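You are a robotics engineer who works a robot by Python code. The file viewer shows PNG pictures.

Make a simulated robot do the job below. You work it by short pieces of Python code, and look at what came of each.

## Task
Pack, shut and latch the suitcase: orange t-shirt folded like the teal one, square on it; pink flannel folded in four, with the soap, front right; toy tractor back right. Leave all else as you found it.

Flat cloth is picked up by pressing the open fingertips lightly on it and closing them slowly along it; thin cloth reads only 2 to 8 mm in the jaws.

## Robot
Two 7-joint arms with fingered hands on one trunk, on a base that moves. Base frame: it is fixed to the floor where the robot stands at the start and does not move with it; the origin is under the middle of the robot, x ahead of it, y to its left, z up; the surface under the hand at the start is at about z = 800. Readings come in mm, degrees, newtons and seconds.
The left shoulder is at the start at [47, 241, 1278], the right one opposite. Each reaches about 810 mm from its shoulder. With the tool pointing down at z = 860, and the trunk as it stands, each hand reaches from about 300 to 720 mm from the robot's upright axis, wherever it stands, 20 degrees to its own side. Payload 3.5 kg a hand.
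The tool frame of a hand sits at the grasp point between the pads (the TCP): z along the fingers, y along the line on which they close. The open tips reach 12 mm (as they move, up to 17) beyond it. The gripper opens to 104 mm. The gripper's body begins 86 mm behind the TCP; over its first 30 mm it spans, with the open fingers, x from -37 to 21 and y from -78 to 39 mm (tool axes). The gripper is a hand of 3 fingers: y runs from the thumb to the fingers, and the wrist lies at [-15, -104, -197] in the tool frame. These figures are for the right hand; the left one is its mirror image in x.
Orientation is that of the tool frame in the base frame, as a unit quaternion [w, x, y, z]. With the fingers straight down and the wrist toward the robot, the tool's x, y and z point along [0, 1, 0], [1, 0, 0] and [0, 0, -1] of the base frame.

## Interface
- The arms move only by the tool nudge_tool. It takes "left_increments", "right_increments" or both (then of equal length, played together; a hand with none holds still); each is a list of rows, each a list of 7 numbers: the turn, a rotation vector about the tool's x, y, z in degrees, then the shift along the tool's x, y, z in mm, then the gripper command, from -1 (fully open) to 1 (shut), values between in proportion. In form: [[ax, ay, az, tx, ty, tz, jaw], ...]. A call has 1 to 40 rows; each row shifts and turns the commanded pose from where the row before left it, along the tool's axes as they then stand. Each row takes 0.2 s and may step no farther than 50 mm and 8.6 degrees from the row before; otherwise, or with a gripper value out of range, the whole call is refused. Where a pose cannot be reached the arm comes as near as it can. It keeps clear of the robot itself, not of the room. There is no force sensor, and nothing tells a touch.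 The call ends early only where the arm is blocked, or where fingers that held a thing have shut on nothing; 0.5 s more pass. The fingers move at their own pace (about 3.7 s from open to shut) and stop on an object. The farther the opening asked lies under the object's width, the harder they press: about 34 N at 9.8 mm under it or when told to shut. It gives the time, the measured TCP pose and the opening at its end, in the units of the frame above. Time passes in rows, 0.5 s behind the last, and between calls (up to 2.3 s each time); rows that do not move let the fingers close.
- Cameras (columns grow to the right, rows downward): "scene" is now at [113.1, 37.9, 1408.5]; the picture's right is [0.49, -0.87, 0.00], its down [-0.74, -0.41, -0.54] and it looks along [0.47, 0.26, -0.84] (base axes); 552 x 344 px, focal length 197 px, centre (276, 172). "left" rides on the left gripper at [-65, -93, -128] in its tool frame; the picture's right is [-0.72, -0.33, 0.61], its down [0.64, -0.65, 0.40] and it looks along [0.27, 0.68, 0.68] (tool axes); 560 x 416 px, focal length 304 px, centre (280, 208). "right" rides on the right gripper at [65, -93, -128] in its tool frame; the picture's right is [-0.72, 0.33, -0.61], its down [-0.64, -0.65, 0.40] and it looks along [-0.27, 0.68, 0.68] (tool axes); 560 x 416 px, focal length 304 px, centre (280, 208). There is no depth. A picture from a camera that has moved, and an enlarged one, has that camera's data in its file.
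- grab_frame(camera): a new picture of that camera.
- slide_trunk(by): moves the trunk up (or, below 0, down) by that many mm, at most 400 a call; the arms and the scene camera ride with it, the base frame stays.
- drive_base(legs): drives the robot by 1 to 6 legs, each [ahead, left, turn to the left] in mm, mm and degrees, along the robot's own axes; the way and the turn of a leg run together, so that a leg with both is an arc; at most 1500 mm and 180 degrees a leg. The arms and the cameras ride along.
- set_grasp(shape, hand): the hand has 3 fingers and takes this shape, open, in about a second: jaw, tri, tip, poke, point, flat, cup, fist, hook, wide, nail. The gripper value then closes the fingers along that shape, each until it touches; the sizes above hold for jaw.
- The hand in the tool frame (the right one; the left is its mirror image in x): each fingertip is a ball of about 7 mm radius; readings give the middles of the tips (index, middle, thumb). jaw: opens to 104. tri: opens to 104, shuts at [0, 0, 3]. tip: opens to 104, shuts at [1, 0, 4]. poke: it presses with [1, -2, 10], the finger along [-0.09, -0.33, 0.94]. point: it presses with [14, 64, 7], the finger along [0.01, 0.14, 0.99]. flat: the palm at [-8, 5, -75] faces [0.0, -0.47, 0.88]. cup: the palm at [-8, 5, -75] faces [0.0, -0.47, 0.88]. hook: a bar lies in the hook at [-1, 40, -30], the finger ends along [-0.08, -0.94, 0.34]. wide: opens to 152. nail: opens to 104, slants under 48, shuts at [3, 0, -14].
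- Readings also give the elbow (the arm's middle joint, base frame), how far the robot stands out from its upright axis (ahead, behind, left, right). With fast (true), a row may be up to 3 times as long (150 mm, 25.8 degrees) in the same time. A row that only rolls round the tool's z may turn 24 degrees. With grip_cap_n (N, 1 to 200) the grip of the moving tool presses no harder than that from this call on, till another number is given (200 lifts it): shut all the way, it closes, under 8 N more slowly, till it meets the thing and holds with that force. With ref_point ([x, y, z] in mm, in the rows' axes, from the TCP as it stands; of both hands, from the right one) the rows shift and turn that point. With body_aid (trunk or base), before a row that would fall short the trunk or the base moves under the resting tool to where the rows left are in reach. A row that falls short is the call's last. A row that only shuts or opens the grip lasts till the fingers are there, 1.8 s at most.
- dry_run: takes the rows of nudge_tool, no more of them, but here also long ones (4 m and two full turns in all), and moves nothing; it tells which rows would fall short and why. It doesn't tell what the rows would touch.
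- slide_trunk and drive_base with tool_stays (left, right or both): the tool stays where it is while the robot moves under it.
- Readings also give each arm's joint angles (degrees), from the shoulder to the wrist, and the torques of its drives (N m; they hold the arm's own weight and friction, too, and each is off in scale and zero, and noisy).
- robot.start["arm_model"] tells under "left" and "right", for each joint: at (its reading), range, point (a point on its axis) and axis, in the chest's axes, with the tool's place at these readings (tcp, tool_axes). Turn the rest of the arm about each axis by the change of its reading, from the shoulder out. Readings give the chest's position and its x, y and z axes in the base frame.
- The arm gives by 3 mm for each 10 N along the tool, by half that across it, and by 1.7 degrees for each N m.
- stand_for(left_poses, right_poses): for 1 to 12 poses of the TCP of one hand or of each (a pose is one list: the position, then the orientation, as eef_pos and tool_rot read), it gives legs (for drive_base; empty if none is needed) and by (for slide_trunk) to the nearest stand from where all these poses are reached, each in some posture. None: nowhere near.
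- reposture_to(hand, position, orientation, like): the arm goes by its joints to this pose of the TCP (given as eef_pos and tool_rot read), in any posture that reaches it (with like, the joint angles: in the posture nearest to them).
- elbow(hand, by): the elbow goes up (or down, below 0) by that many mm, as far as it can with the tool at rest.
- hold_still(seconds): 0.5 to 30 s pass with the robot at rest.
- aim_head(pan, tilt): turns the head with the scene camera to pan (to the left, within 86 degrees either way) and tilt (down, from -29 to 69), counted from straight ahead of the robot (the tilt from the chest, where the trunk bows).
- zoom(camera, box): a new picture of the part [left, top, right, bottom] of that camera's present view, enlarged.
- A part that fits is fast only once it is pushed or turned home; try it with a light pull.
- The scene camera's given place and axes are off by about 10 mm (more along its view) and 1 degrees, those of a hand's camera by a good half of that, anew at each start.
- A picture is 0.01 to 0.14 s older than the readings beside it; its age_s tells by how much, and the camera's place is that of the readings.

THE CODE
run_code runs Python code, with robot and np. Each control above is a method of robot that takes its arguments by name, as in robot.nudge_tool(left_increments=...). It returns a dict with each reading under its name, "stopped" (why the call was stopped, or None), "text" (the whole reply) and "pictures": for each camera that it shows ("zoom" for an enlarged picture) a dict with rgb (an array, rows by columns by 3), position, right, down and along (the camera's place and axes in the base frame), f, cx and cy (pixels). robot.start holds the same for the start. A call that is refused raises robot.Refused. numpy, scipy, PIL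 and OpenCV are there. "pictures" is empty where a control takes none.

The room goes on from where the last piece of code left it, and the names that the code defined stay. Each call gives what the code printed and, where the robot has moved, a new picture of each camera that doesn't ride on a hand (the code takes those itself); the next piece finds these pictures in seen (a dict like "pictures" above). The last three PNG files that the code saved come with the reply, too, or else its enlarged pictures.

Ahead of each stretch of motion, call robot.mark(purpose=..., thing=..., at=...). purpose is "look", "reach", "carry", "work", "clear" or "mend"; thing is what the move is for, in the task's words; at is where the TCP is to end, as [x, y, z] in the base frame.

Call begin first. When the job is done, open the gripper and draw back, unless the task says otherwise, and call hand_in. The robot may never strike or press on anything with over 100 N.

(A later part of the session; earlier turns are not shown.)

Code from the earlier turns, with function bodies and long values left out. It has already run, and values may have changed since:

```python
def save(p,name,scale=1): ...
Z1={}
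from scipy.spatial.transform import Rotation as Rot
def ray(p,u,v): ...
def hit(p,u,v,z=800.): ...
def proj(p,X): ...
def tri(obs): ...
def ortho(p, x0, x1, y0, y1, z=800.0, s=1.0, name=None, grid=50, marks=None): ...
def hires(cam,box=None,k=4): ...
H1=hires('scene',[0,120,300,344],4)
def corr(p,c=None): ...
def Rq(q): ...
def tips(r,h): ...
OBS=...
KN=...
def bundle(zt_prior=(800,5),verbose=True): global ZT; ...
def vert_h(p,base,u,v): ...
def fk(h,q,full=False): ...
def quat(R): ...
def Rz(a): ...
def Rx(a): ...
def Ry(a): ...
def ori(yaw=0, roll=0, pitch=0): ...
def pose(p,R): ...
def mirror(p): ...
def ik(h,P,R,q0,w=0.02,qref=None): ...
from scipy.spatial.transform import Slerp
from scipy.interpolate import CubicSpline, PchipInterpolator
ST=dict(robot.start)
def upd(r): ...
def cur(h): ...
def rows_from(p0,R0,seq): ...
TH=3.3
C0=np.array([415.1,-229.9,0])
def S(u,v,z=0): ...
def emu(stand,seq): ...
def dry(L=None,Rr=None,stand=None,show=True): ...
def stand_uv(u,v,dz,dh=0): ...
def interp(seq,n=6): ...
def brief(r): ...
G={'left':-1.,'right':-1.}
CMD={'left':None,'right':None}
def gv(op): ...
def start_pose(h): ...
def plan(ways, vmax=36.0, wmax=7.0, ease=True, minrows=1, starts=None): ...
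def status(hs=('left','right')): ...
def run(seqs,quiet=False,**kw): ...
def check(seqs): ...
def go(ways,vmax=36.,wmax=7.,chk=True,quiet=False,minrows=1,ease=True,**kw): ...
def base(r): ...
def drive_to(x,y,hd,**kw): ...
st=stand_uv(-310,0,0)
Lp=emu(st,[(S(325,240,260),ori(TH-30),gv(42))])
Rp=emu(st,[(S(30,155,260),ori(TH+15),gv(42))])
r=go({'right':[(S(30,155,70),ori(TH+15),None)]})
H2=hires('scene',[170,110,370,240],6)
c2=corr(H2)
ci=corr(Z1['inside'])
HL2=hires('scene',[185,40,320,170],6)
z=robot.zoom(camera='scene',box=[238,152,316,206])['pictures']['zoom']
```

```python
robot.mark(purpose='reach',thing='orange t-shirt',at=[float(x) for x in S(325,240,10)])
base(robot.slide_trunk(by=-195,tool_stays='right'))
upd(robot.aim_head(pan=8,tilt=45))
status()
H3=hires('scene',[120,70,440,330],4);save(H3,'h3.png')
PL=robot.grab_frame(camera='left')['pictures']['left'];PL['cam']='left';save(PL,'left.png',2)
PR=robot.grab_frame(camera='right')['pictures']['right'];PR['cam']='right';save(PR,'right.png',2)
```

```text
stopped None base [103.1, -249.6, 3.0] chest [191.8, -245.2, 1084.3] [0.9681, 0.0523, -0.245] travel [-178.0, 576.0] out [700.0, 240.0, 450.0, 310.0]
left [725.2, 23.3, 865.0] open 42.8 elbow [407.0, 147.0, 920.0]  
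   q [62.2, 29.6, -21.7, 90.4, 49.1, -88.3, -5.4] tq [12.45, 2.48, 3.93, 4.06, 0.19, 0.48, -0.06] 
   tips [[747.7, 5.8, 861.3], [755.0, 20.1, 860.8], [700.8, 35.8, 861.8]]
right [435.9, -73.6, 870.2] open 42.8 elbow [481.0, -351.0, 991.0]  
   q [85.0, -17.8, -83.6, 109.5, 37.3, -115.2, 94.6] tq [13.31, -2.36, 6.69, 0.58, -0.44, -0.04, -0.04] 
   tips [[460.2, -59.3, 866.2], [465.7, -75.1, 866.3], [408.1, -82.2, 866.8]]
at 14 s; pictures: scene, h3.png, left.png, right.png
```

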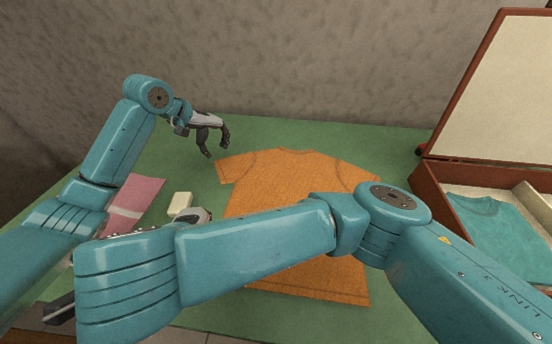

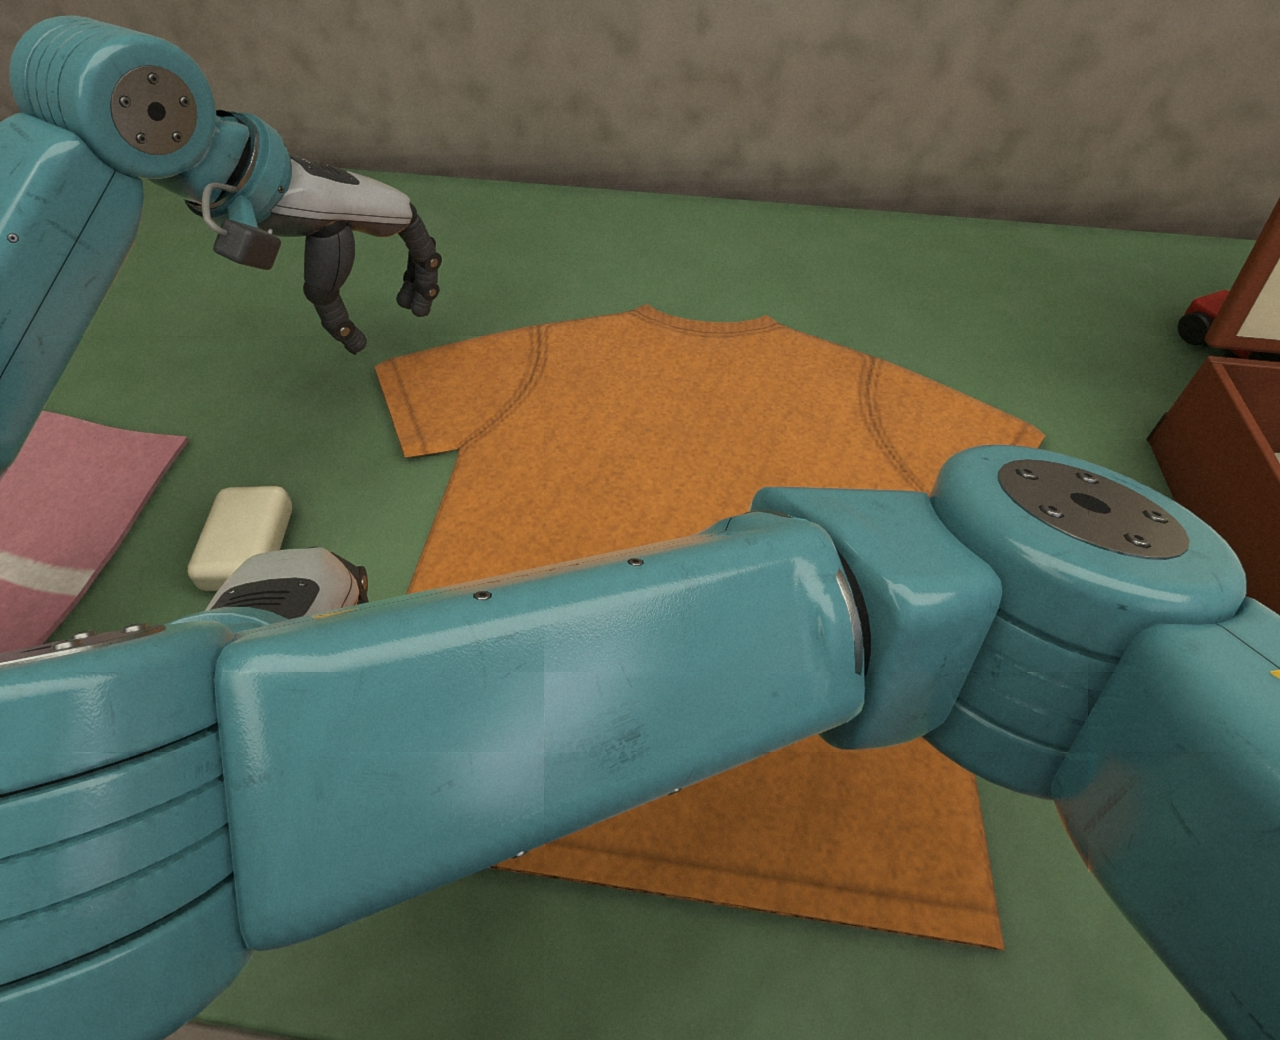

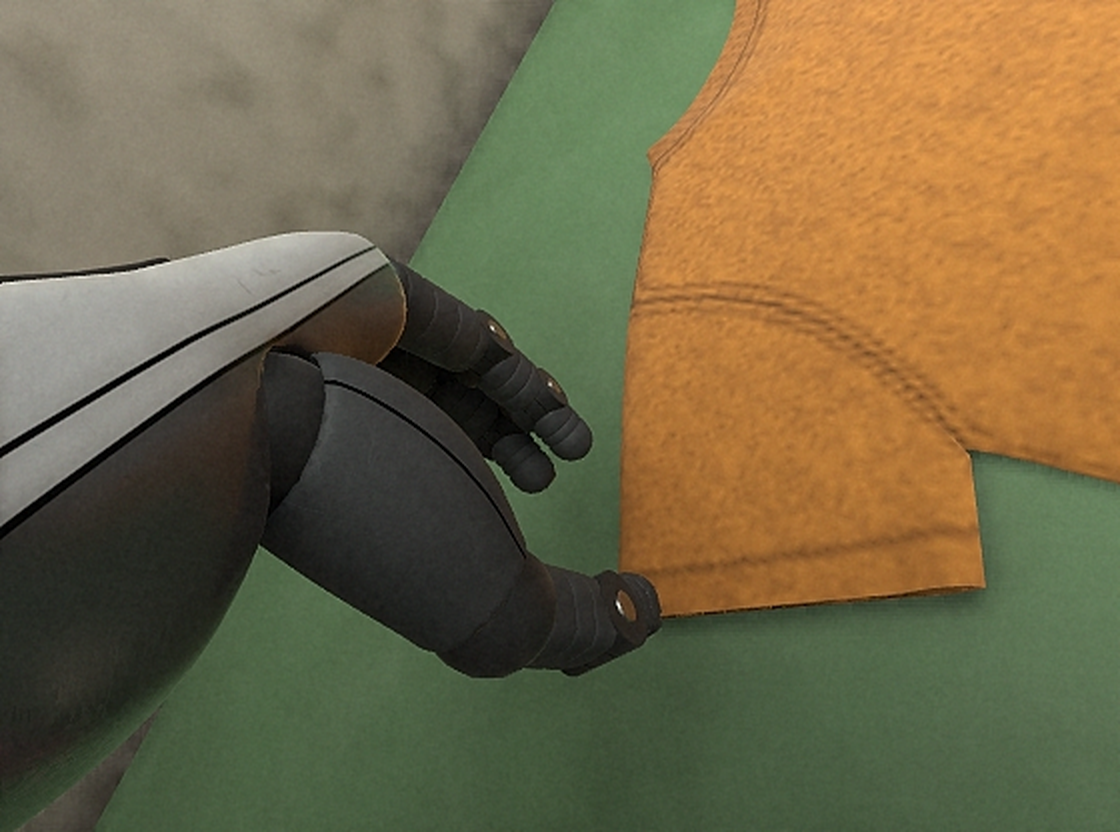

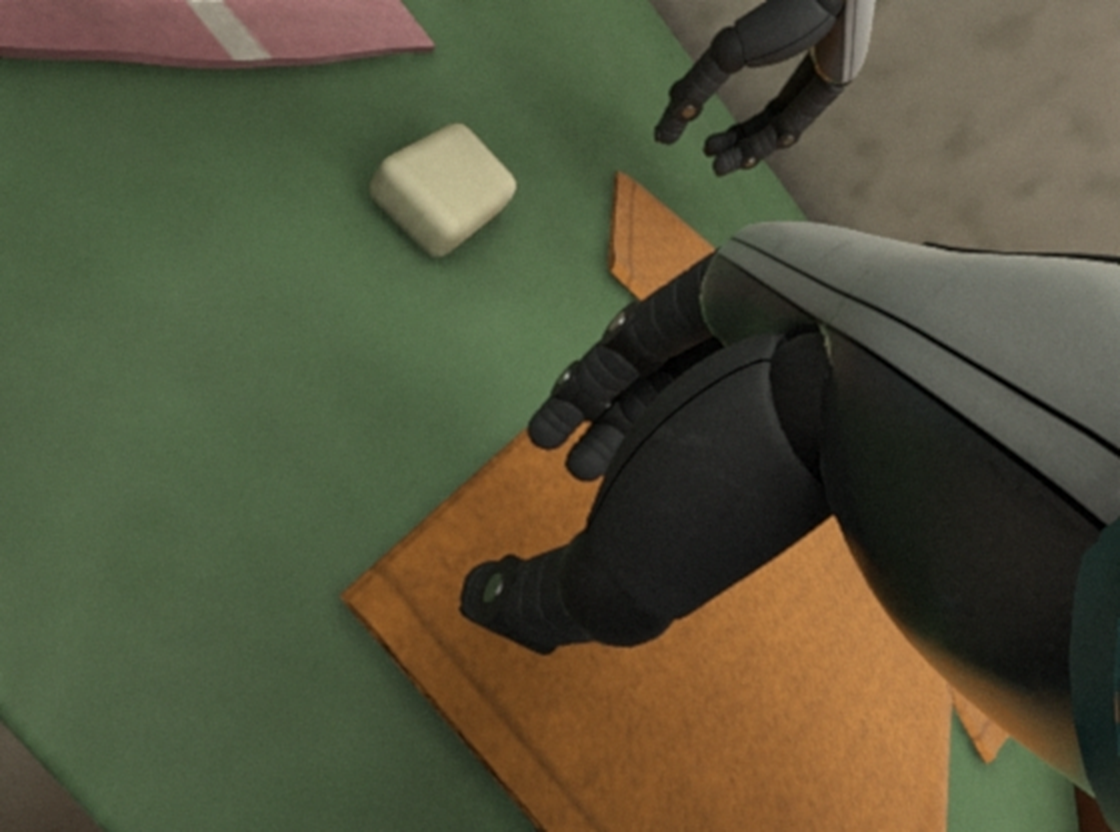

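```python
def add(n,*ob,dz=3):
    if n not in OBS: OBS[n]=(dz,[])
    OBS[n][1].extend(ob)
add('SLi',(PL,985/2,587/2),(PR,610/2,270/2),(H3,405,457))
add('AL',(PL,970/2,451/2),(H3,459,450))
add('NL',(PL,648/2,153/2),(H3,646,304),(H1,668,220))
add('HL',(PR,343/2,597/2))
add('SLo',(PR,620/2,171/2),(H3,375,367))
add('Fbr',(PR,435/2,46/2),(H3,188,437))
add('SRi',(PR,988/2,763/2),(H2,264,599))
add('HR',(H3,1003,949))
add('SRo',(H3,1046,436),(H2,263,470))
add('AR',(H2,204,618))
tl=tips(ST,'left');tr=tips(ST,'right')
KN+=[(tl[2],PR,666/2,133/2),(tl[0],PR,725/2,166/2),(tl[1],PR,714/2,147/2),(tl[2],H3,355,344),(tl[0],H3,421,306),
     (tl[0],PL,571/2,439/2),(tl[1],PL,534/2,472/2),(tr[0],PR,548/2,429/2),(tr[1],PR,587/2,459/2)]
PT=bundle()
def uv(X): return (Rz(-TH)@(np.asarray(X,float)-C0))[...,:2]
for n in PT: print(n,uv(PT[n]).round(1))
```

```text
HL [404.4 -63.2 804.6] [array([-0.4,  0.3]), array([0.4, 0.5]), array([ 0.3, -0.2])]
HR [ 423.6 -394.4  804.1] [array([-0.3, -0.9]), array([0.1, 0. ]), array([-0.9,  1.1]), array([-0.1, -0.8])]
SLo [735.   49.4 805.2] [array([ 0.1, -0.2]), array([-0.5,  0.4]), array([0.3, 0.4]), array([-0.8, -0.6]), array([ 0.8, -0.7])]
SLi [648.9 -11.6 804.7] [array([-1.2,  0.8]), array([-1.1, -0.8]), array([0.2, 0.1]), array([ 0.7, -0.2]), array([1. , 0.8]), array([1. , 0.1])]
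AL [665.2 -45.6 802.8] [array([-0.6, -0. ]), array([ 0.1, -1.2]), array([ 1.6, -0.2]), array([ 0.2, -0.4])]
SRo [ 765.1 -469.5  804.7] [array([-0.8,  1.4]), array([0.7, 0.1]), array([-0.1, -0.7]), array([0.7, 0. ])]
SRi [ 671.4 -417.4  805.7] [array([ 0.4, -1.9]), array([-1.7,  0.7]), array([-0.4,  0.3]), array([-0.1, -0.5])]
AR [ 685.  -381.5  803.6] [array([ 0.1, -0. ]), array([1. , 0.5]), array([-1.5,  0.3])]
Fbr [633.4 151.5 805.9] [array([-0.1, -0.2]), array([0.4, 1.1]), array([-1.4,  0.3]), array([0.3, 0.1]), array([0.1, 0.7])]
Ffr [372.5 144.6 805.4] [array([ 0.2, -0.7]), array([-0.7,  0.6]), array([-0.3,  0.2])]
Ffl [361.6 403.6 805.3] [array([1.2, 0.2]), array([-0.5,  1. ])]
Fbl [625.  410.1 806.2] [array([2.3, 0.4]), array([-0.6,  2.1])]
Tbl [1014.2  473.9  800.3] [array([-3.4, -1.1]), array([ 1.5, -2.1])]
NL [ 859.1 -149.4  804.6] [array([-0.8, -0.4]), array([-0.2,  0.2]), array([0.4, 0.4])]
kn scene [-2. -1.]
kn scene [ 0.5 -1.8]
kn scene [1.5 0. ]
kn scene [2.4 1.9]
kn scene [-0.3  0.9]
kn right [0.9 0.8]
kn right [-0.9 -0.2]
kn right [ 2.4 -3.7]
kn left [-0.   0.9]
kn left [-0.6  0.5]
kn left [-1.  -4.5]
kn right [ 1.8 -0.8]
kn right [-1.2 -1.4]
kn right [-0.1 -1. ]
kn scene [ 1.5 -1.3]
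kn scene [-0.2  1.7]
kn left [0.3 0.5]
kn left [0.8 0.6]
kn right [0.1 1.1]
kn right [-0.1  1.7]
{'scene': array([-0.61,  0.1 , -0.45,  8.78, -2.04, -9.85]), 'left': array([ 0.05, -0.25,  0.76, -4.27,  5.09,  1.59]), 'right': array([ 0.08, -0.11,  0.41,  5.05,  7.51, -3.81])} 801.7172512089511
HL [ -1.1 167. ]
HR [  -0.9 -164.8]
SLo [335.4 260.4]
SLi [246.  204.5]
AL [260.3 169.6]
SRo [ 335.6 -259.4]
SRi [ 245.1 -201.9]
AR [ 260.8 -166.8]
Fbr [239.9 368.2]
Ffr [-21.  376.3]
Ffl [-17.  635.6]
Fbl [246.4 626.9]
Tbl [638.7 668.1]
NL [447.9  54.8]
at 14 s; pictures: none, as the robot has not moved
```

```python
C0=np.array([414.0,-228.8,0]);TH=3.3
RL=ori(TH-30);RR=ori(TH+10)
pl=S(330,219,13);pr=S(35,149,13)
def fold_ways(p_far,R_far,p_near,R_near,vf,sg,roll_f=15,roll_n=25,zend=18,extra=12,hk=0.85,yaw_f=0):
    out={}
    for key,p,R,rl,yw in(('far',p_far,R_far,roll_f,yaw_f),('near',p_near,R_near,roll_n,0)):
        u,v=uv(p);z0=p[2]-800;r=abs(v-vf);ve=2*vf-v+sg*extra;w=[]
        for ph in np.radians(np.arange(20,181,20)):
            t=(1-np.cos(ph))/2
            w.append((S(u,v+(ve-v)*t,z0+(zend-z0)*t+hk*r*np.sin(ph)),Rz(TH)@Rx(sg*rl*ph/np.pi)@Rz(-TH+yw*ph/np.pi)@R,1.))
        out[key]=w
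    return out
# dry run of the whole fold
pl2=pl+RL[:,1]*20;pr2=pr+RR[:,1]*20
fw=fold_ways(pl2,RL,pr2,RR,88,1)
ok=check({'left':[(pl,RL,0),(pl2,RL,0)]+fw['far'],'right':[(pr,RR,0),(pr2,RR,0)]+fw['near']})
if ok:
    go({'left':[(pl+[0,0,15],RL,None),(pl,RL,None)],'right':[(pr+[0,0,15],RR,None),(pr,RR,None)]},vmax=12)
def handpics(names=('left','right'),k=2):
    out=[]
    for h in names:
        P=robot.grab_frame(camera=h)['pictures'][h];P['cam']=h;save(P,h+'.png',k);out.append(P)
    return out
PL,PR=handpics()
```

```text
dry: every row is in reach
dry: every row is in reach
rows 7 t 16.2
left [730.7, 9.1, 814.0] open 43.0 elbow [397.0, 137.0, 899.1]  err [-0.1  0.3  1. ] 0.1deg 
   q [57.5, 27.6, -23.6, 88.0, 45.9, -81.5, -6.5] tq [10.76, 2.52, 3.37, 3.8, 0.2, 0.29, -0.11] 
   tips [[753.3, -8.4, 810.3], [760.5, 6.0, 809.9], [706.3, 21.6, 810.7]]
right [440.7, -77.9, 813.6] open 43.0 elbow [482.0, -358.0, 983.0]  err [0.3 0.1 0.6] 0.2deg 
   q [84.5, -16.3, -93.5, 106.9, 36.2, -109.3, 103.5] tq [11.95, -1.76, 5.76, 0.55, -0.42, -0.01, -0.05] 
   tips [[466.1, -65.7, 809.7], [470.3, -81.8, 809.8], [412.3, -84.2, 810.1]]
at 16 s; pictures: scene, left.png, right.png
```

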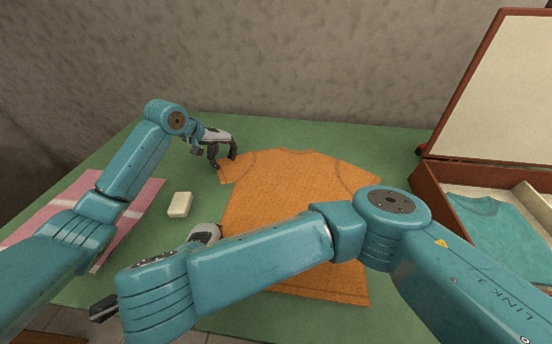

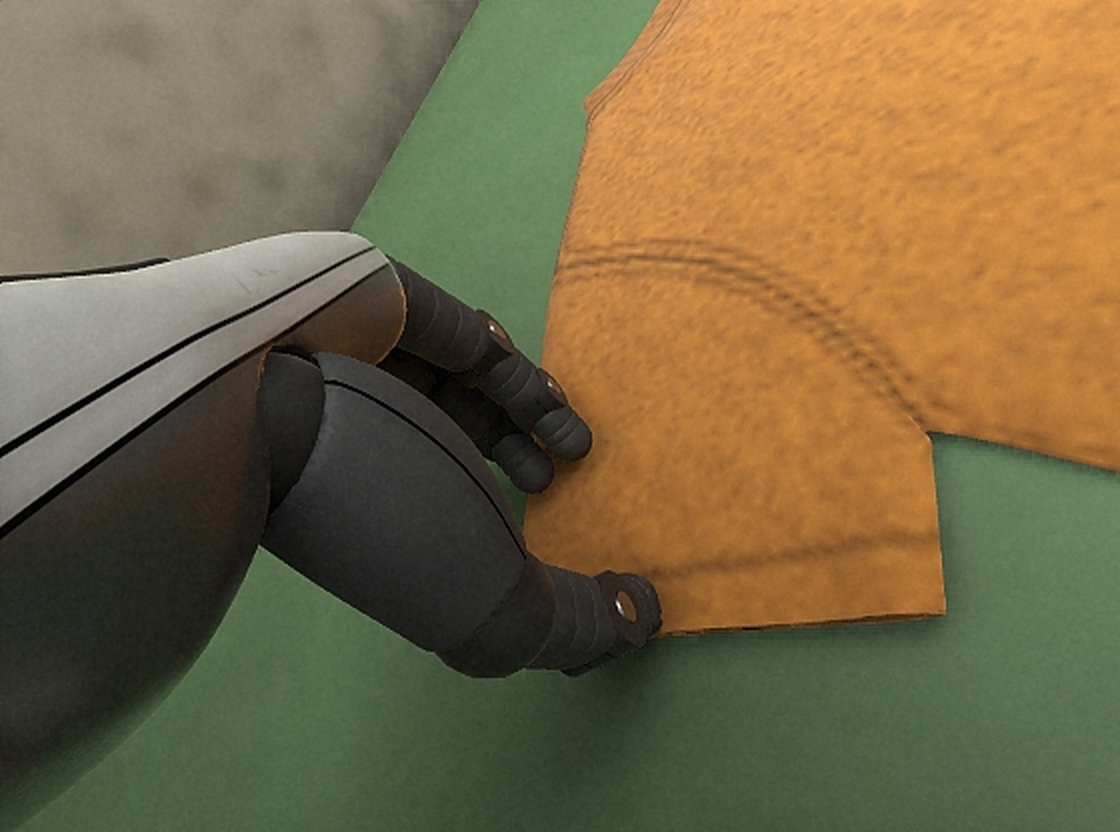

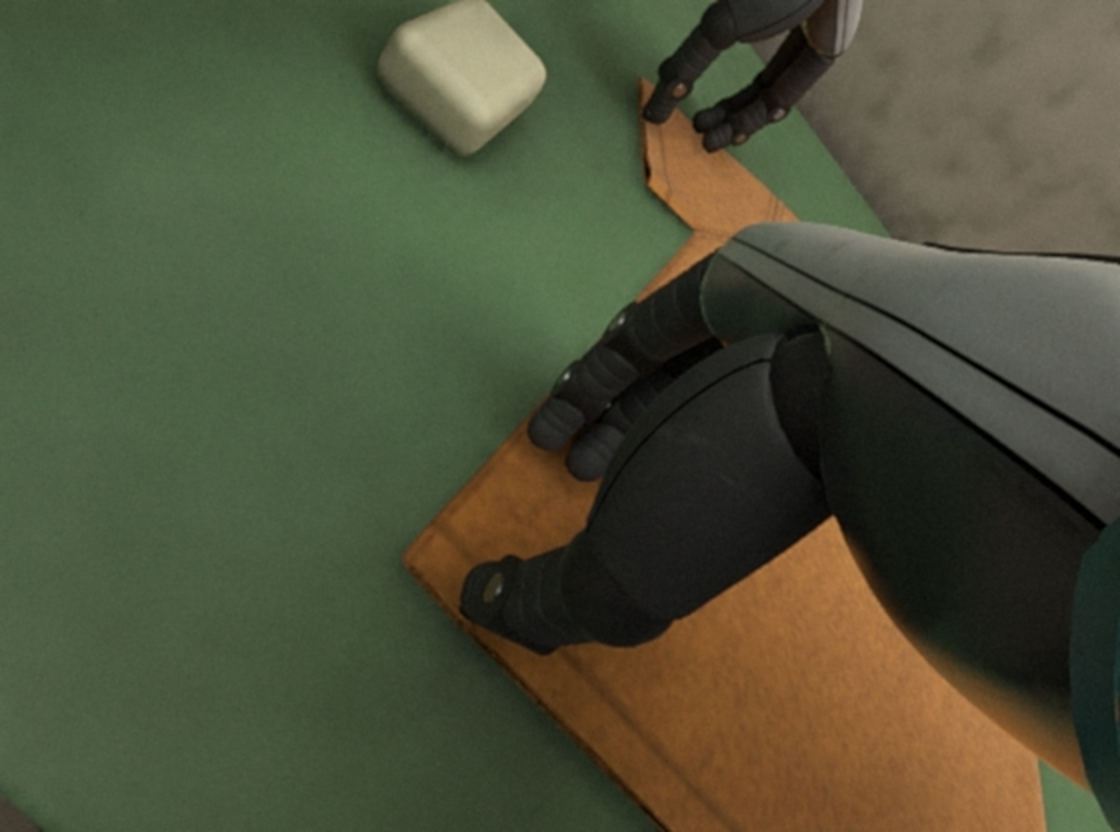

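```python
def pinch(hs,op0,keep=1.0,dz=-1.,step=4.5,op_end=3.,**kw):
    # keep=+1: fingers stand, thumb sweeps; -1: thumb stands; 0: both
    ops=list(np.arange(op0-step,12,-step));ops+= [max(ops[-1]-5.5,7),None,None,None]
    seqs={}
    for h in hs:
        p,R=start_pose(h);k=keep[h] if isinstance(keep,dict) else keep;s=[]
        d=dz[h] if isinstance(dz,dict) else dz
        s.append((p+[0,0,d],R,G[h]))
        for o in ops:
            oo=op_end if o is None else o
            s.append((p+[0,0,d]+R[:,1]*k*(op0-oo)/2,R,1. if o is None else gv(o)))
        seqs[h]=s
    return run(seqs,**kw)
robot.mark(purpose='work',thing='orange t-shirt',at=[float(x) for x in pl2])
pinch(['left','right'],42.5)
PL,PR=handpics()
```

```text
rows 11 t 18.8
left [748.0, 0.2, 813.4] open 3.5 elbow [411.0, 125.0, 905.0]  err [-0.5  0.2  1.4] 0.2deg 
   q [60.4, 25.1, -25.0, 82.9, 44.8, -80.1, -7.7] tq [11.38, 2.49, 3.25, 3.41, -0.14, 0.24, -0.11] 
   tips [[749.5, -7.4, 810.1], [762.4, 6.6, 809.5], [750.3, 1.4, 815.2]]
right [460.0, -73.8, 813.1] open 4.2 elbow [486.0, -363.0, 985.0]  err [ 0.4 -0.3  1.1] 0.2deg 
   q [85.1, -15.3, -92.6, 104.2, 36.0, -106.6, 100.8] tq [12.95, -2.43, 6.25, 1.04, -0.25, -0.07, -0.01] 
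   tips [[468.0, -65.3, 808.9], [469.5, -82.5, 811.0], [456.4, -74.3, 813.0]]
at 19 s; pictures: scene, left.png, right.png
```

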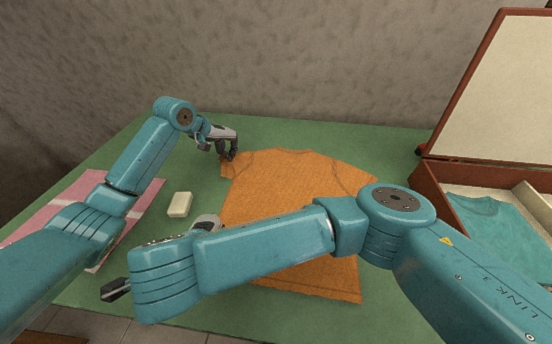

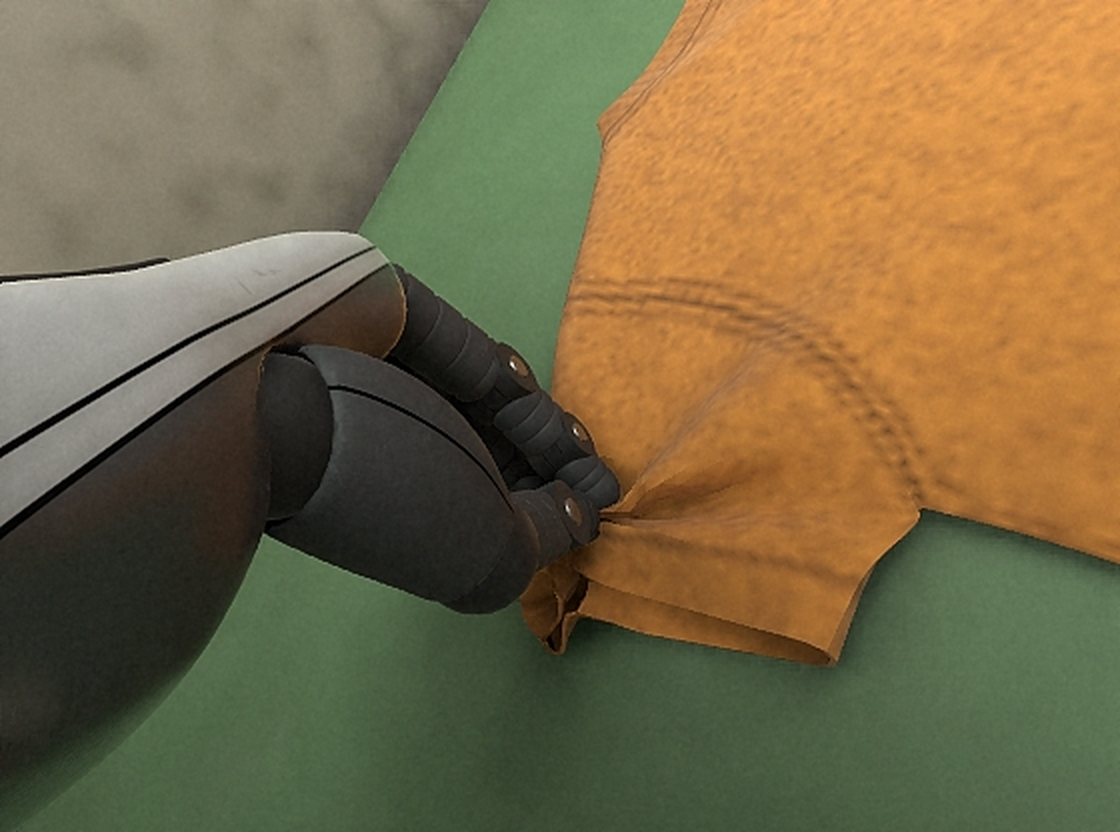

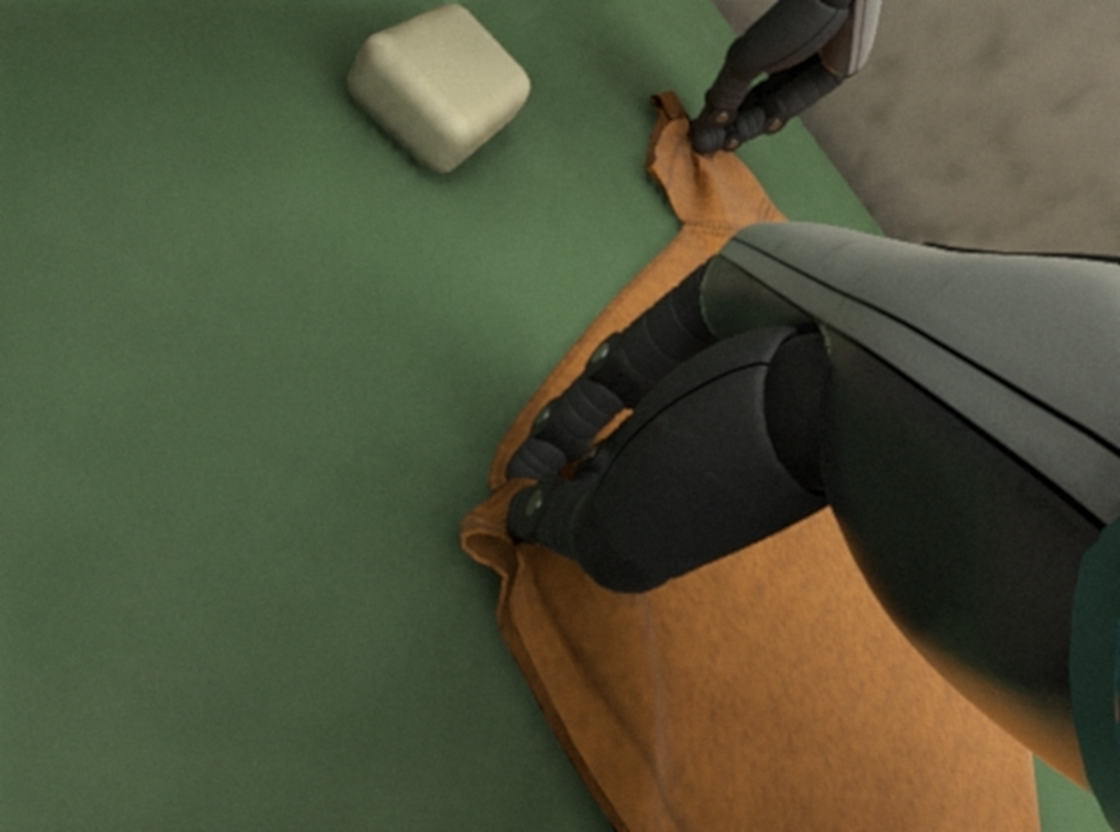

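```python
def ortho_uv(p,u0,u1,v0,v1,z=804,s=2,name=None,grid=50,marks=()):
    p=corr(p);q=dict(p);Rm=Rz(-TH)
    q['position']=Rm@(np.array(p['position'])-C0)
    for k in('right','down','along'): q[k]=Rm@np.array(p[k])
    return ortho(q,u0,u1,v0,v1,z,s,name,grid,marks)
H4=hires('scene',[190,110,420,320],4)
orig=[uv(PT[n]) for n in('HL','HR','SLo','SLi','AL','SRo','SRi','AR','NL')]
ortho_uv(H4,-40,480,-300,300,name='o0.png',marks=orig)
for h in('left','right'): print(uv(tips(ST,h)).round(1))
```

```text
[[355.  234.6]
 [328.5 222.2]
 [336.3 230.2]]
[[ 57.1 171.6]
 [ 52.3 136.6]
 [ 42.4 154.5]]
at 19 s; pictures: o0.png
```

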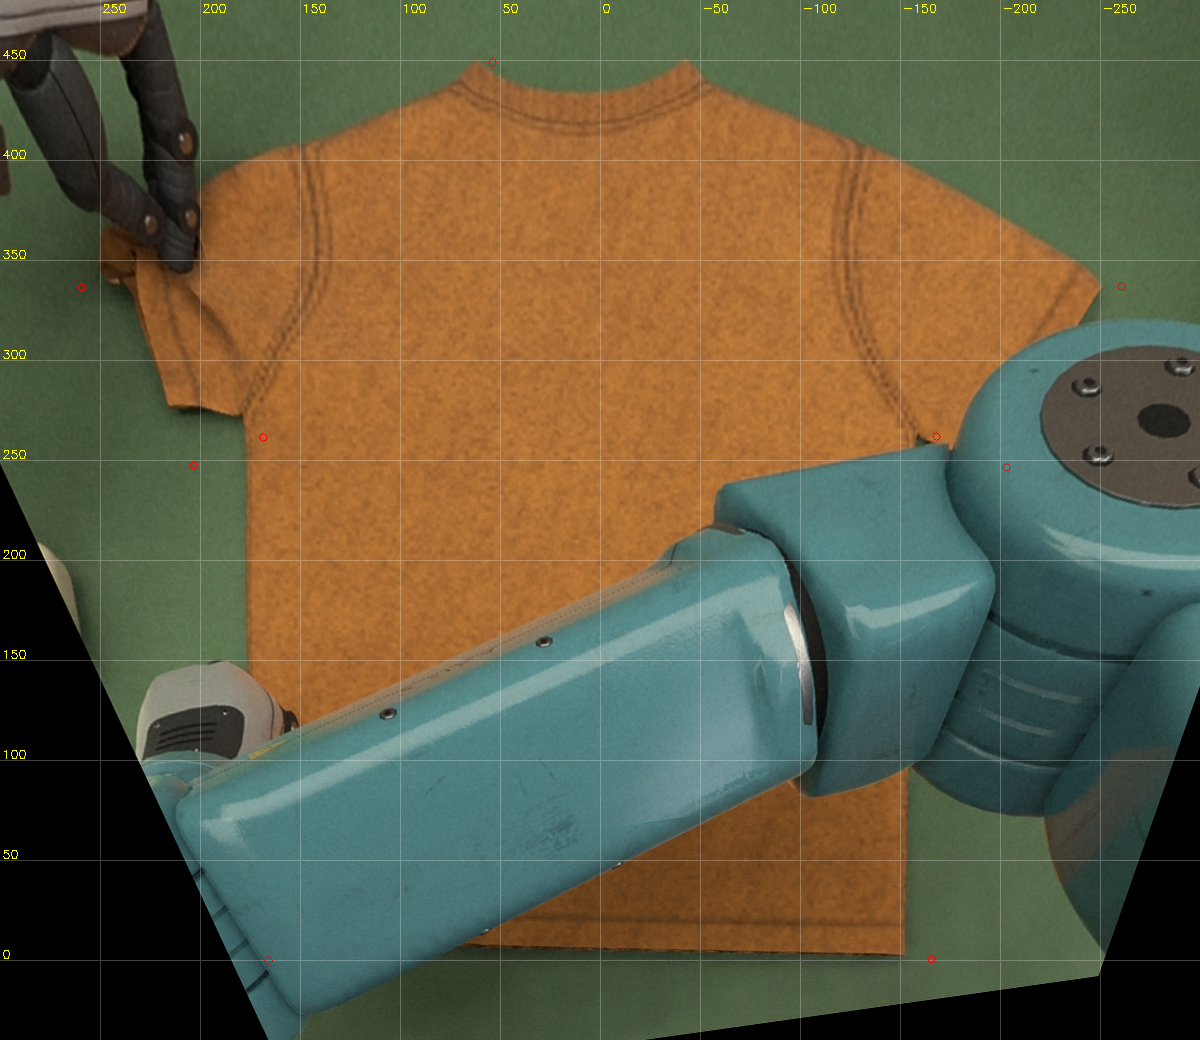

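```python
def uv(X): return ((np.asarray(X,float)-C0)@Rz(-TH).T)[...,:2]
def arc(h,ve,hgt,roll,zend=18,ue=None,yaw=0,phs=range(15,181,15)):
    p,R=start_pose(h);u,v=uv(p);z0=p[2]-800;w=[]
    if ue is None: ue=u
    for ph in np.radians(list(phs)):
        t=(1-np.cos(ph))/2
        w.append((S(u+(ue-u)*t,v+(ve-v)*t,z0+(zend-z0)*t+hgt*np.sin(ph)),Rz(TH)@Rx(roll*ph/np.pi)@Rz(-TH+yaw*ph/np.pi)@R,1.))
    return w
aL=arc('left',-8,100,18,zend=22);aR=arc('right',44,52,28,zend=20)
check({'left':aL,'right':aR})
robot.mark(purpose='work',thing='orange t-shirt',at=[float(x) for x in aL[-1][0]])
go({'left':aL[:7],'right':aR[:7]},vmax=18)
PL,PR=handpics()
H4=hires('scene',[190,90,420,320],4);save(H4,'h.png')
```

```text
dry: every row is in reach
dry: every row is in reach
STOPPED stopped in row 4 (left hand): the held thing left the tool; the commanded pose is now the measured one
time_s: 20.4
left_eef_pos: [748.8, -11.9, 858.4]
left_tool_rot: [-0.023, 0.851, 0.524, 0.013]
left_opening: 0.0
left_shape: jaw
left_fingertips: [[-6.2, -3.8, 0.0], [10.9, 2.0, 1.8], [0.6, 10.2, -3.5]]
left_joint angles: [66.3, 23.7, -26.9, 84.9, 43.0, -87.0, -4.2]
left_joint torques: [13.49, 1.01, 3.68, 4.42, 0.19, 0.43, -0.01]
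left_elbow: [430.0, 118.0, 926.0]
right_eef_pos: [460.5, -79.7, 836.6]
right_tool_rot: [-0.023, 0.618, 0.785, 0.027]
right_opening: 3.8
right_shape: jaw
right_fingertips: [[6.4, 9.7, 4.2], [-12.1, 6.2, 1.5], [0.4, -3.6, 0.1]]
right_joint angles: [87.5, -12.3, -90.2, 10
rows 13 t 20.4
left [748.8, -11.9, 858.4] open 0.0 elbow [430.0, 118.0, 926.0]  
   q [66.3, 23.7, -26.9, 84.9, 43.0, -87.0, -4.2] tq [13.49, 1.01, 3.68, 4.42, 0.19, 0.43, -0.01] 
   tips [[742.6, -15.7, 858.2], [755.5, -3.0, 857.1], [758.2, -16.1, 861.7]]
right [460.5, -79.7, 836.6] open 3.8 elbow [495.0, -377.0, 996.0]  
   q [87.5, -12.3, -90.2, 109.7, 37.5, -106.2, 103.3] tq [14.2, -1.62, 6.67, 0.96, -0.43, -0.01, -0.02] 
   tips [[468.4, -70.9, 833.0], [469.4, -89.9, 834.3], [456.9, -80.1, 836.5]]
at 21 s; pictures: scene, left.png, right.png, h.png
```

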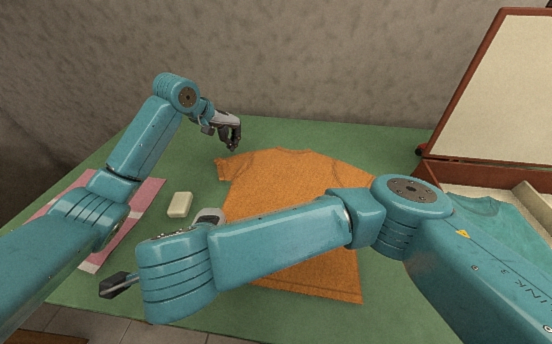

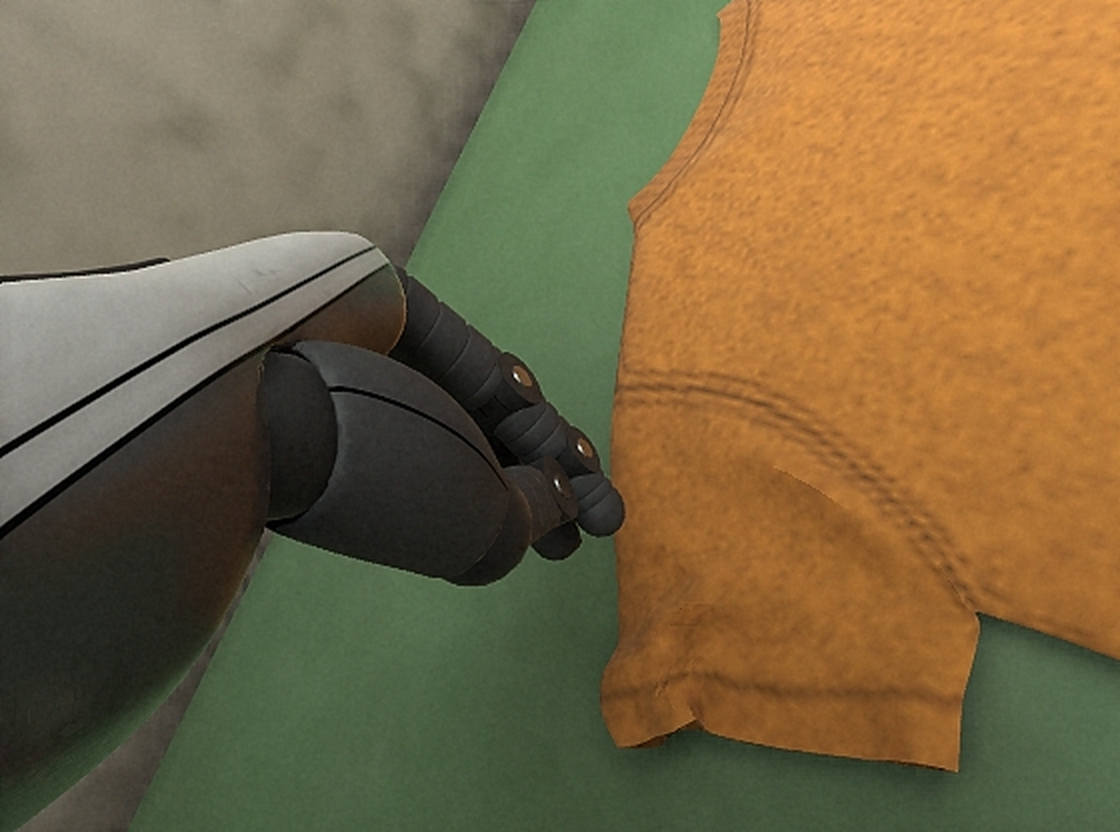

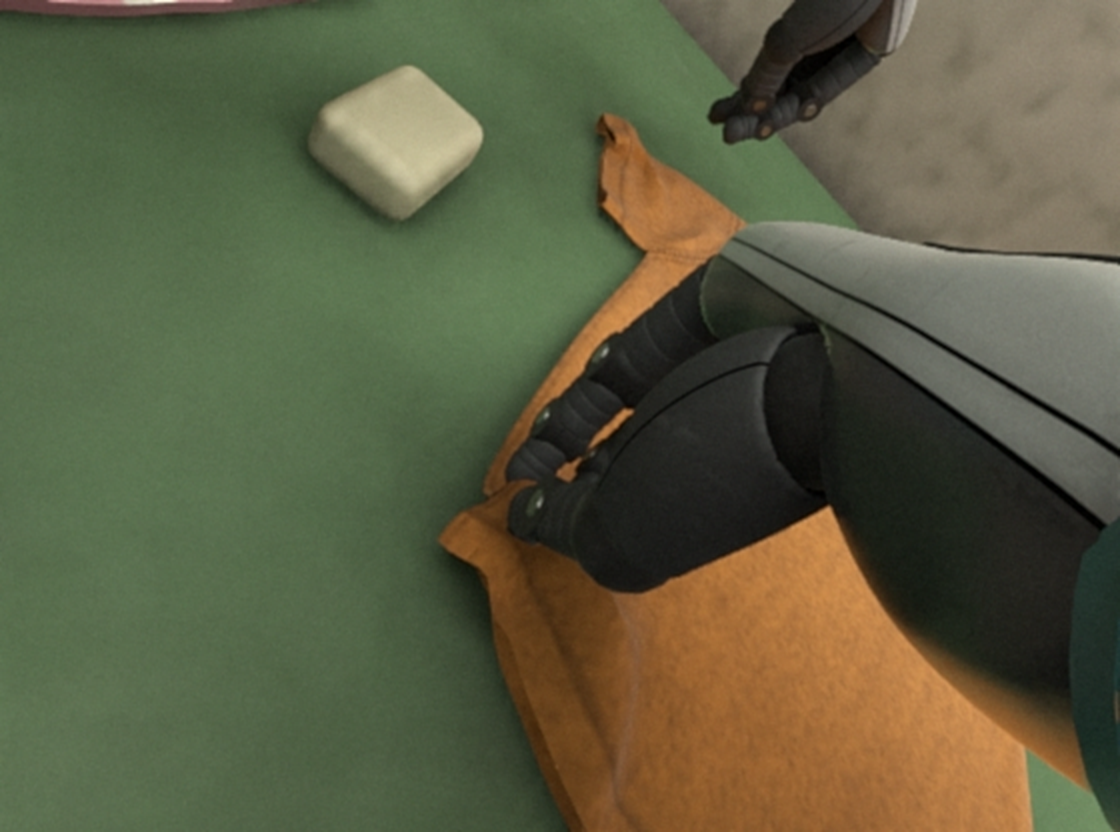

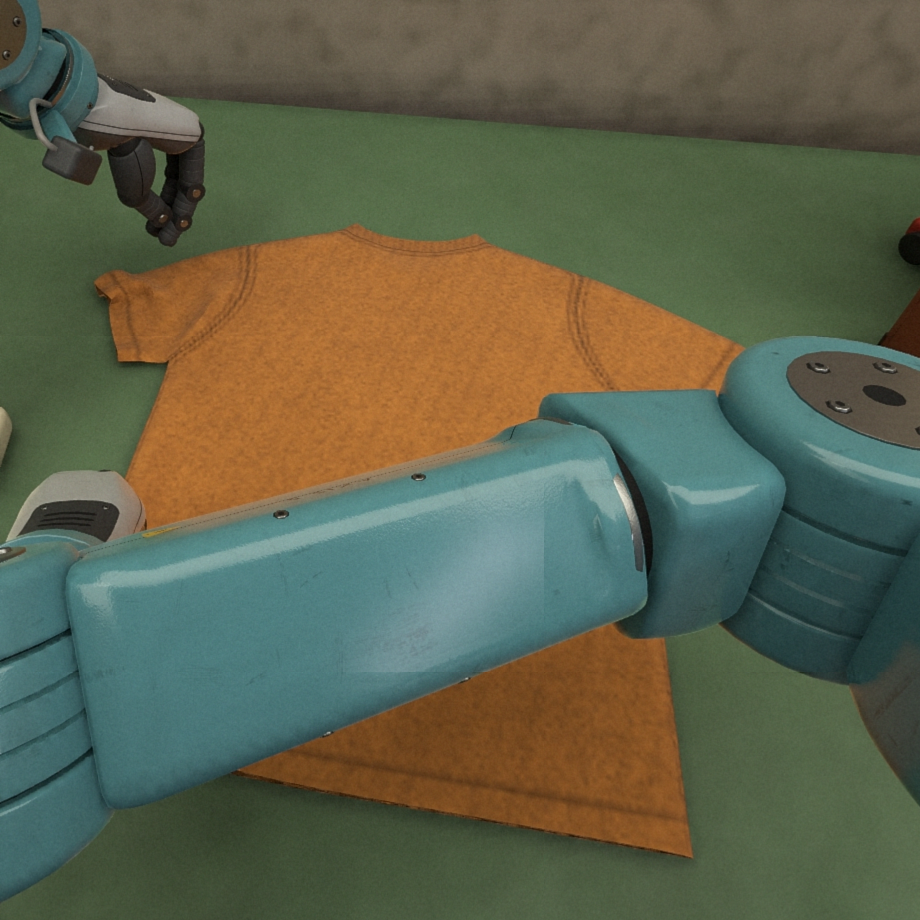

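```python
cl=corr(PL)
for n,(u,v) in dict(corner=(617,746),corner2=(601,695),lower=(959,770),cuffmid=(780,745),cuff2=(697,722),armpit=(977,612),top1=(620,620),top2=(612,480),seam=(616,388),neck=(630,208)).items():
    print(n,uv(hit(cl,u/2,v/2,805)).round(1))
ortho_uv(PL,220,460,60,300,z=805,s=4,name='o0.png',grid=20)
print(uv(cur('left')[0]),uv(cur('right')[0]))
```

```text
corner [341.3 260.8]
corner2 [354.2 251.4]
lower [260.  212.2]
cuffmid [296.8 230.8]
cuff2 [320.3 239.3]
armpit [267.5 177.5]
top1 [359.3 226.9]
top2 [388.  184.1]
seam [406. 149.]
neck [445.3  64.8]
[346.73047765 197.2679038 ] [ 55.00569089 146.1760376 ]
at 21 s; pictures: o0.png
```

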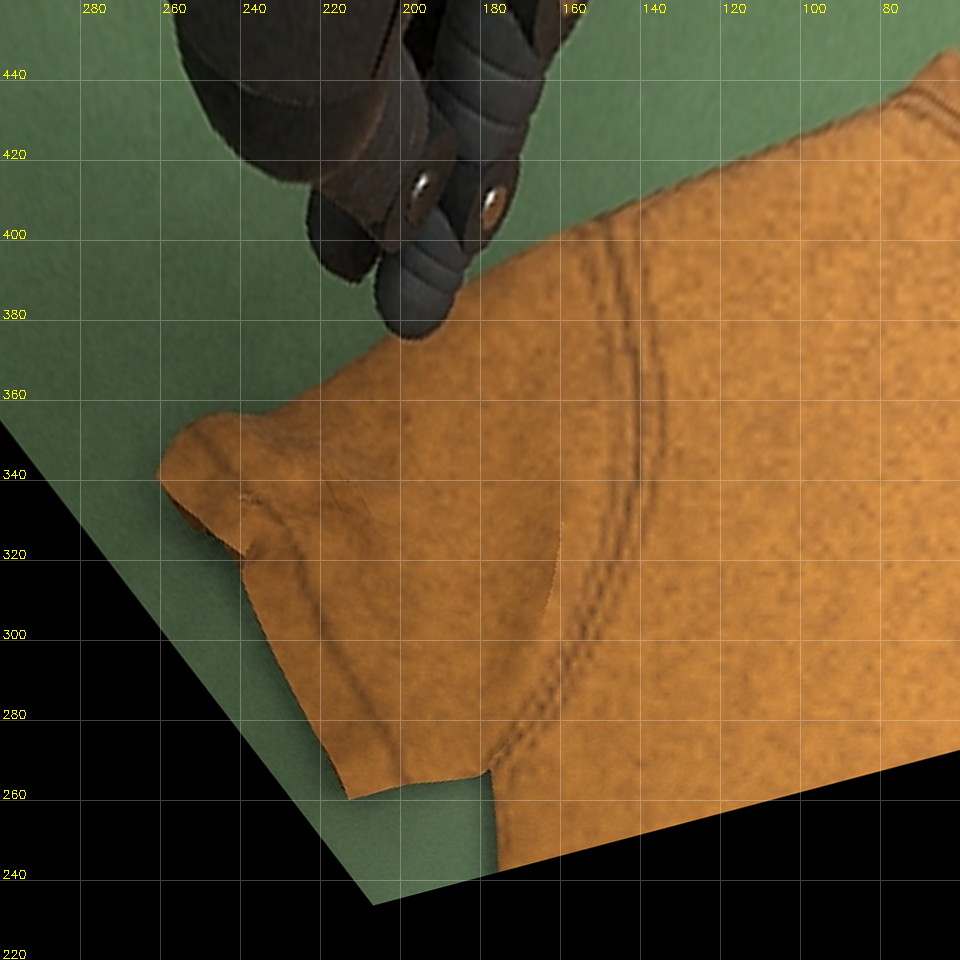

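```python
RL=ori(TH-53);pl=S(346,206,13)
robot.mark(purpose='mend',thing='orange t-shirt',at=[float(x) for x in pl])
G['left']=gv(54)
go({'left':[(pl+[0,0,22],RL,gv(54)),(pl+[0,0,12],RL,None)]},vmax=8,wmax=4,minrows=9,grip_cap_n=10)
go({'left':[(pl,RL,None)]},vmax=6,chk=False)
PL,=handpics(['left'])
```

```text
dry: every row is in reach
rows 9 t 22.9
left [747.9, -2.9, 824.6] open 54.5 elbow [430.0, 122.0, 930.0]  err [ 0.3  0.3 -0.4] 0.3deg 
   q [66.9, 24.3, -25.0, 71.2, 59.8, -83.9, -34.4] tq [13.39, 1.61, 3.64, 4.63, 0.4, 0.39, -0.02] 
   tips [[766.1, -32.8, 820.3], [778.0, -21.8, 820.1], [726.0, 24.5, 822.0]]
rows 4 t 24.0
left [747.7, -2.8, 814.2] open 54.5 elbow [428.0, 121.0, 926.0]  err [0.1 0.4 1.2] 0.3deg 
   q [65.9, 24.2, -25.0, 70.7, 59.6, -82.7, -35.2] tq [12.29, 1.79, 3.35, 4.0, 0.34, 0.28, -0.1] 
   tips [[766.0, -32.7, 810.0], [777.8, -21.6, 809.7], [725.7, 24.6, 811.5]]
at 24 s; pictures: scene, left.png
```

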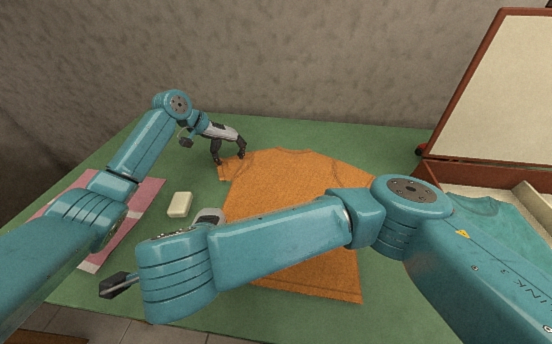

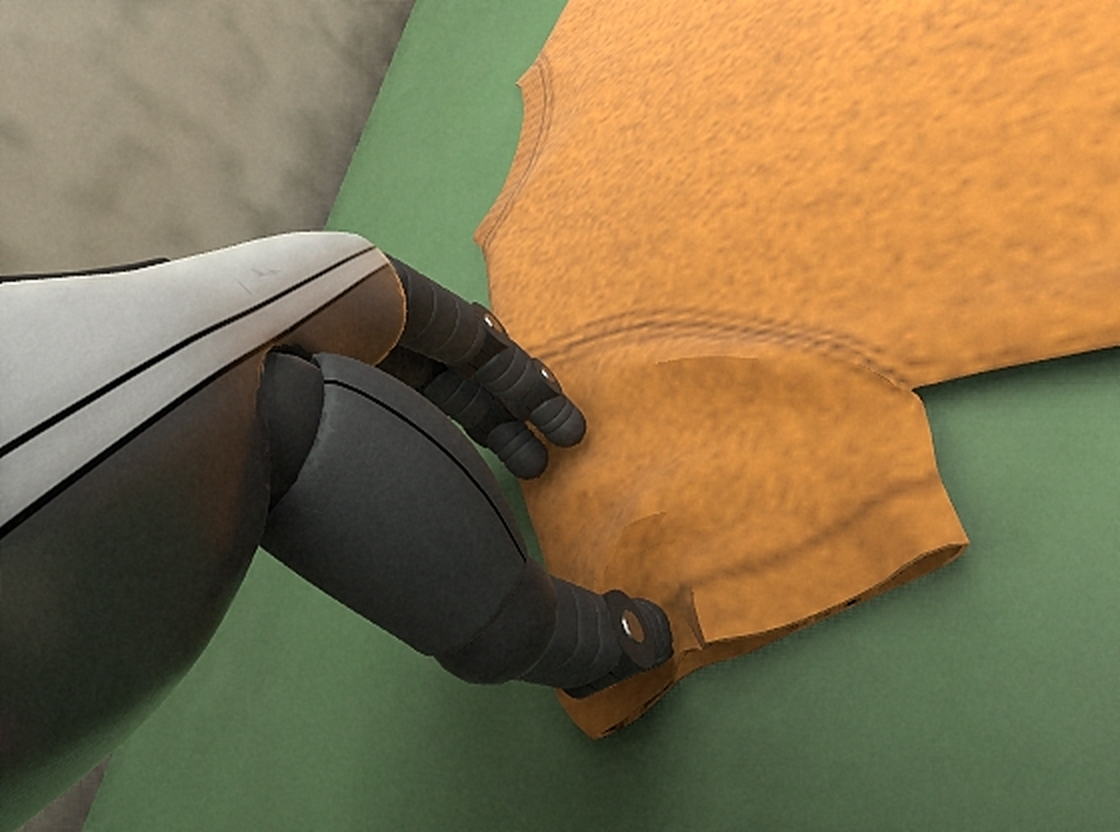

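```python
def pinch(hs,op0,keep=1.0,dz=-1.,step=4.5,op_end=4.,gend=1.0,tilt=-1.2,**kw):
    ops=list(np.arange(op0-step,12,-step));ops+= [max(ops[-1]-5.5,7),None,None,None]
    seqs={}
    for h in hs:
        p,R=start_pose(h);k=keep[h] if isinstance(keep,dict) else keep;s=[]
        d=dz[h] if isinstance(dz,dict) else dz
        R2=R@Rx(tilt)
        s.append((p+[0,0,d],R2,G[h]))
        for o in ops:
            oo=op_end if o is None else o
            s.append((p+[0,0,d]+R[:,1]*k*(op0-oo)/2,R2,gend if o is None else gv(o)))
        seqs[h]=s
    r=run(seqs,**kw)
    for h in hs: print(h,ST[h+'_fingertips'])
    return r
pinch(['left'],54.5,gend=gv(1.0),grip_cap_n=10)
PL,=handpics(['left'])
z=robot.zoom(camera='scene',box=[200,110,292,190])['pictures']['zoom'];save(z,'a.png',2)
```

```text
rows 14 t 27.3
left [763.4, -22.0, 813.2] open 9.8 elbow [439.0, 106.0, 931.0]  err [-0.5  0.5  1.2] 0.2deg 
   q [68.0, 21.1, -25.9, 66.3, 58.6, -80.3, -36.0] tq [12.63, 1.1, 2.79, 3.93, 0.22, 0.2, -0.09] 
   tips [[764.6, -32.6, 810.2], [778.7, -22.9, 809.8], [757.5, -16.3, 812.7]]
left [[-6.0, 8.8, 3.2], [11.1, 10.5, 3.6], [-0.8, -8.2, 0.3]]
at 27 s; pictures: scene, left.png, a.png
```

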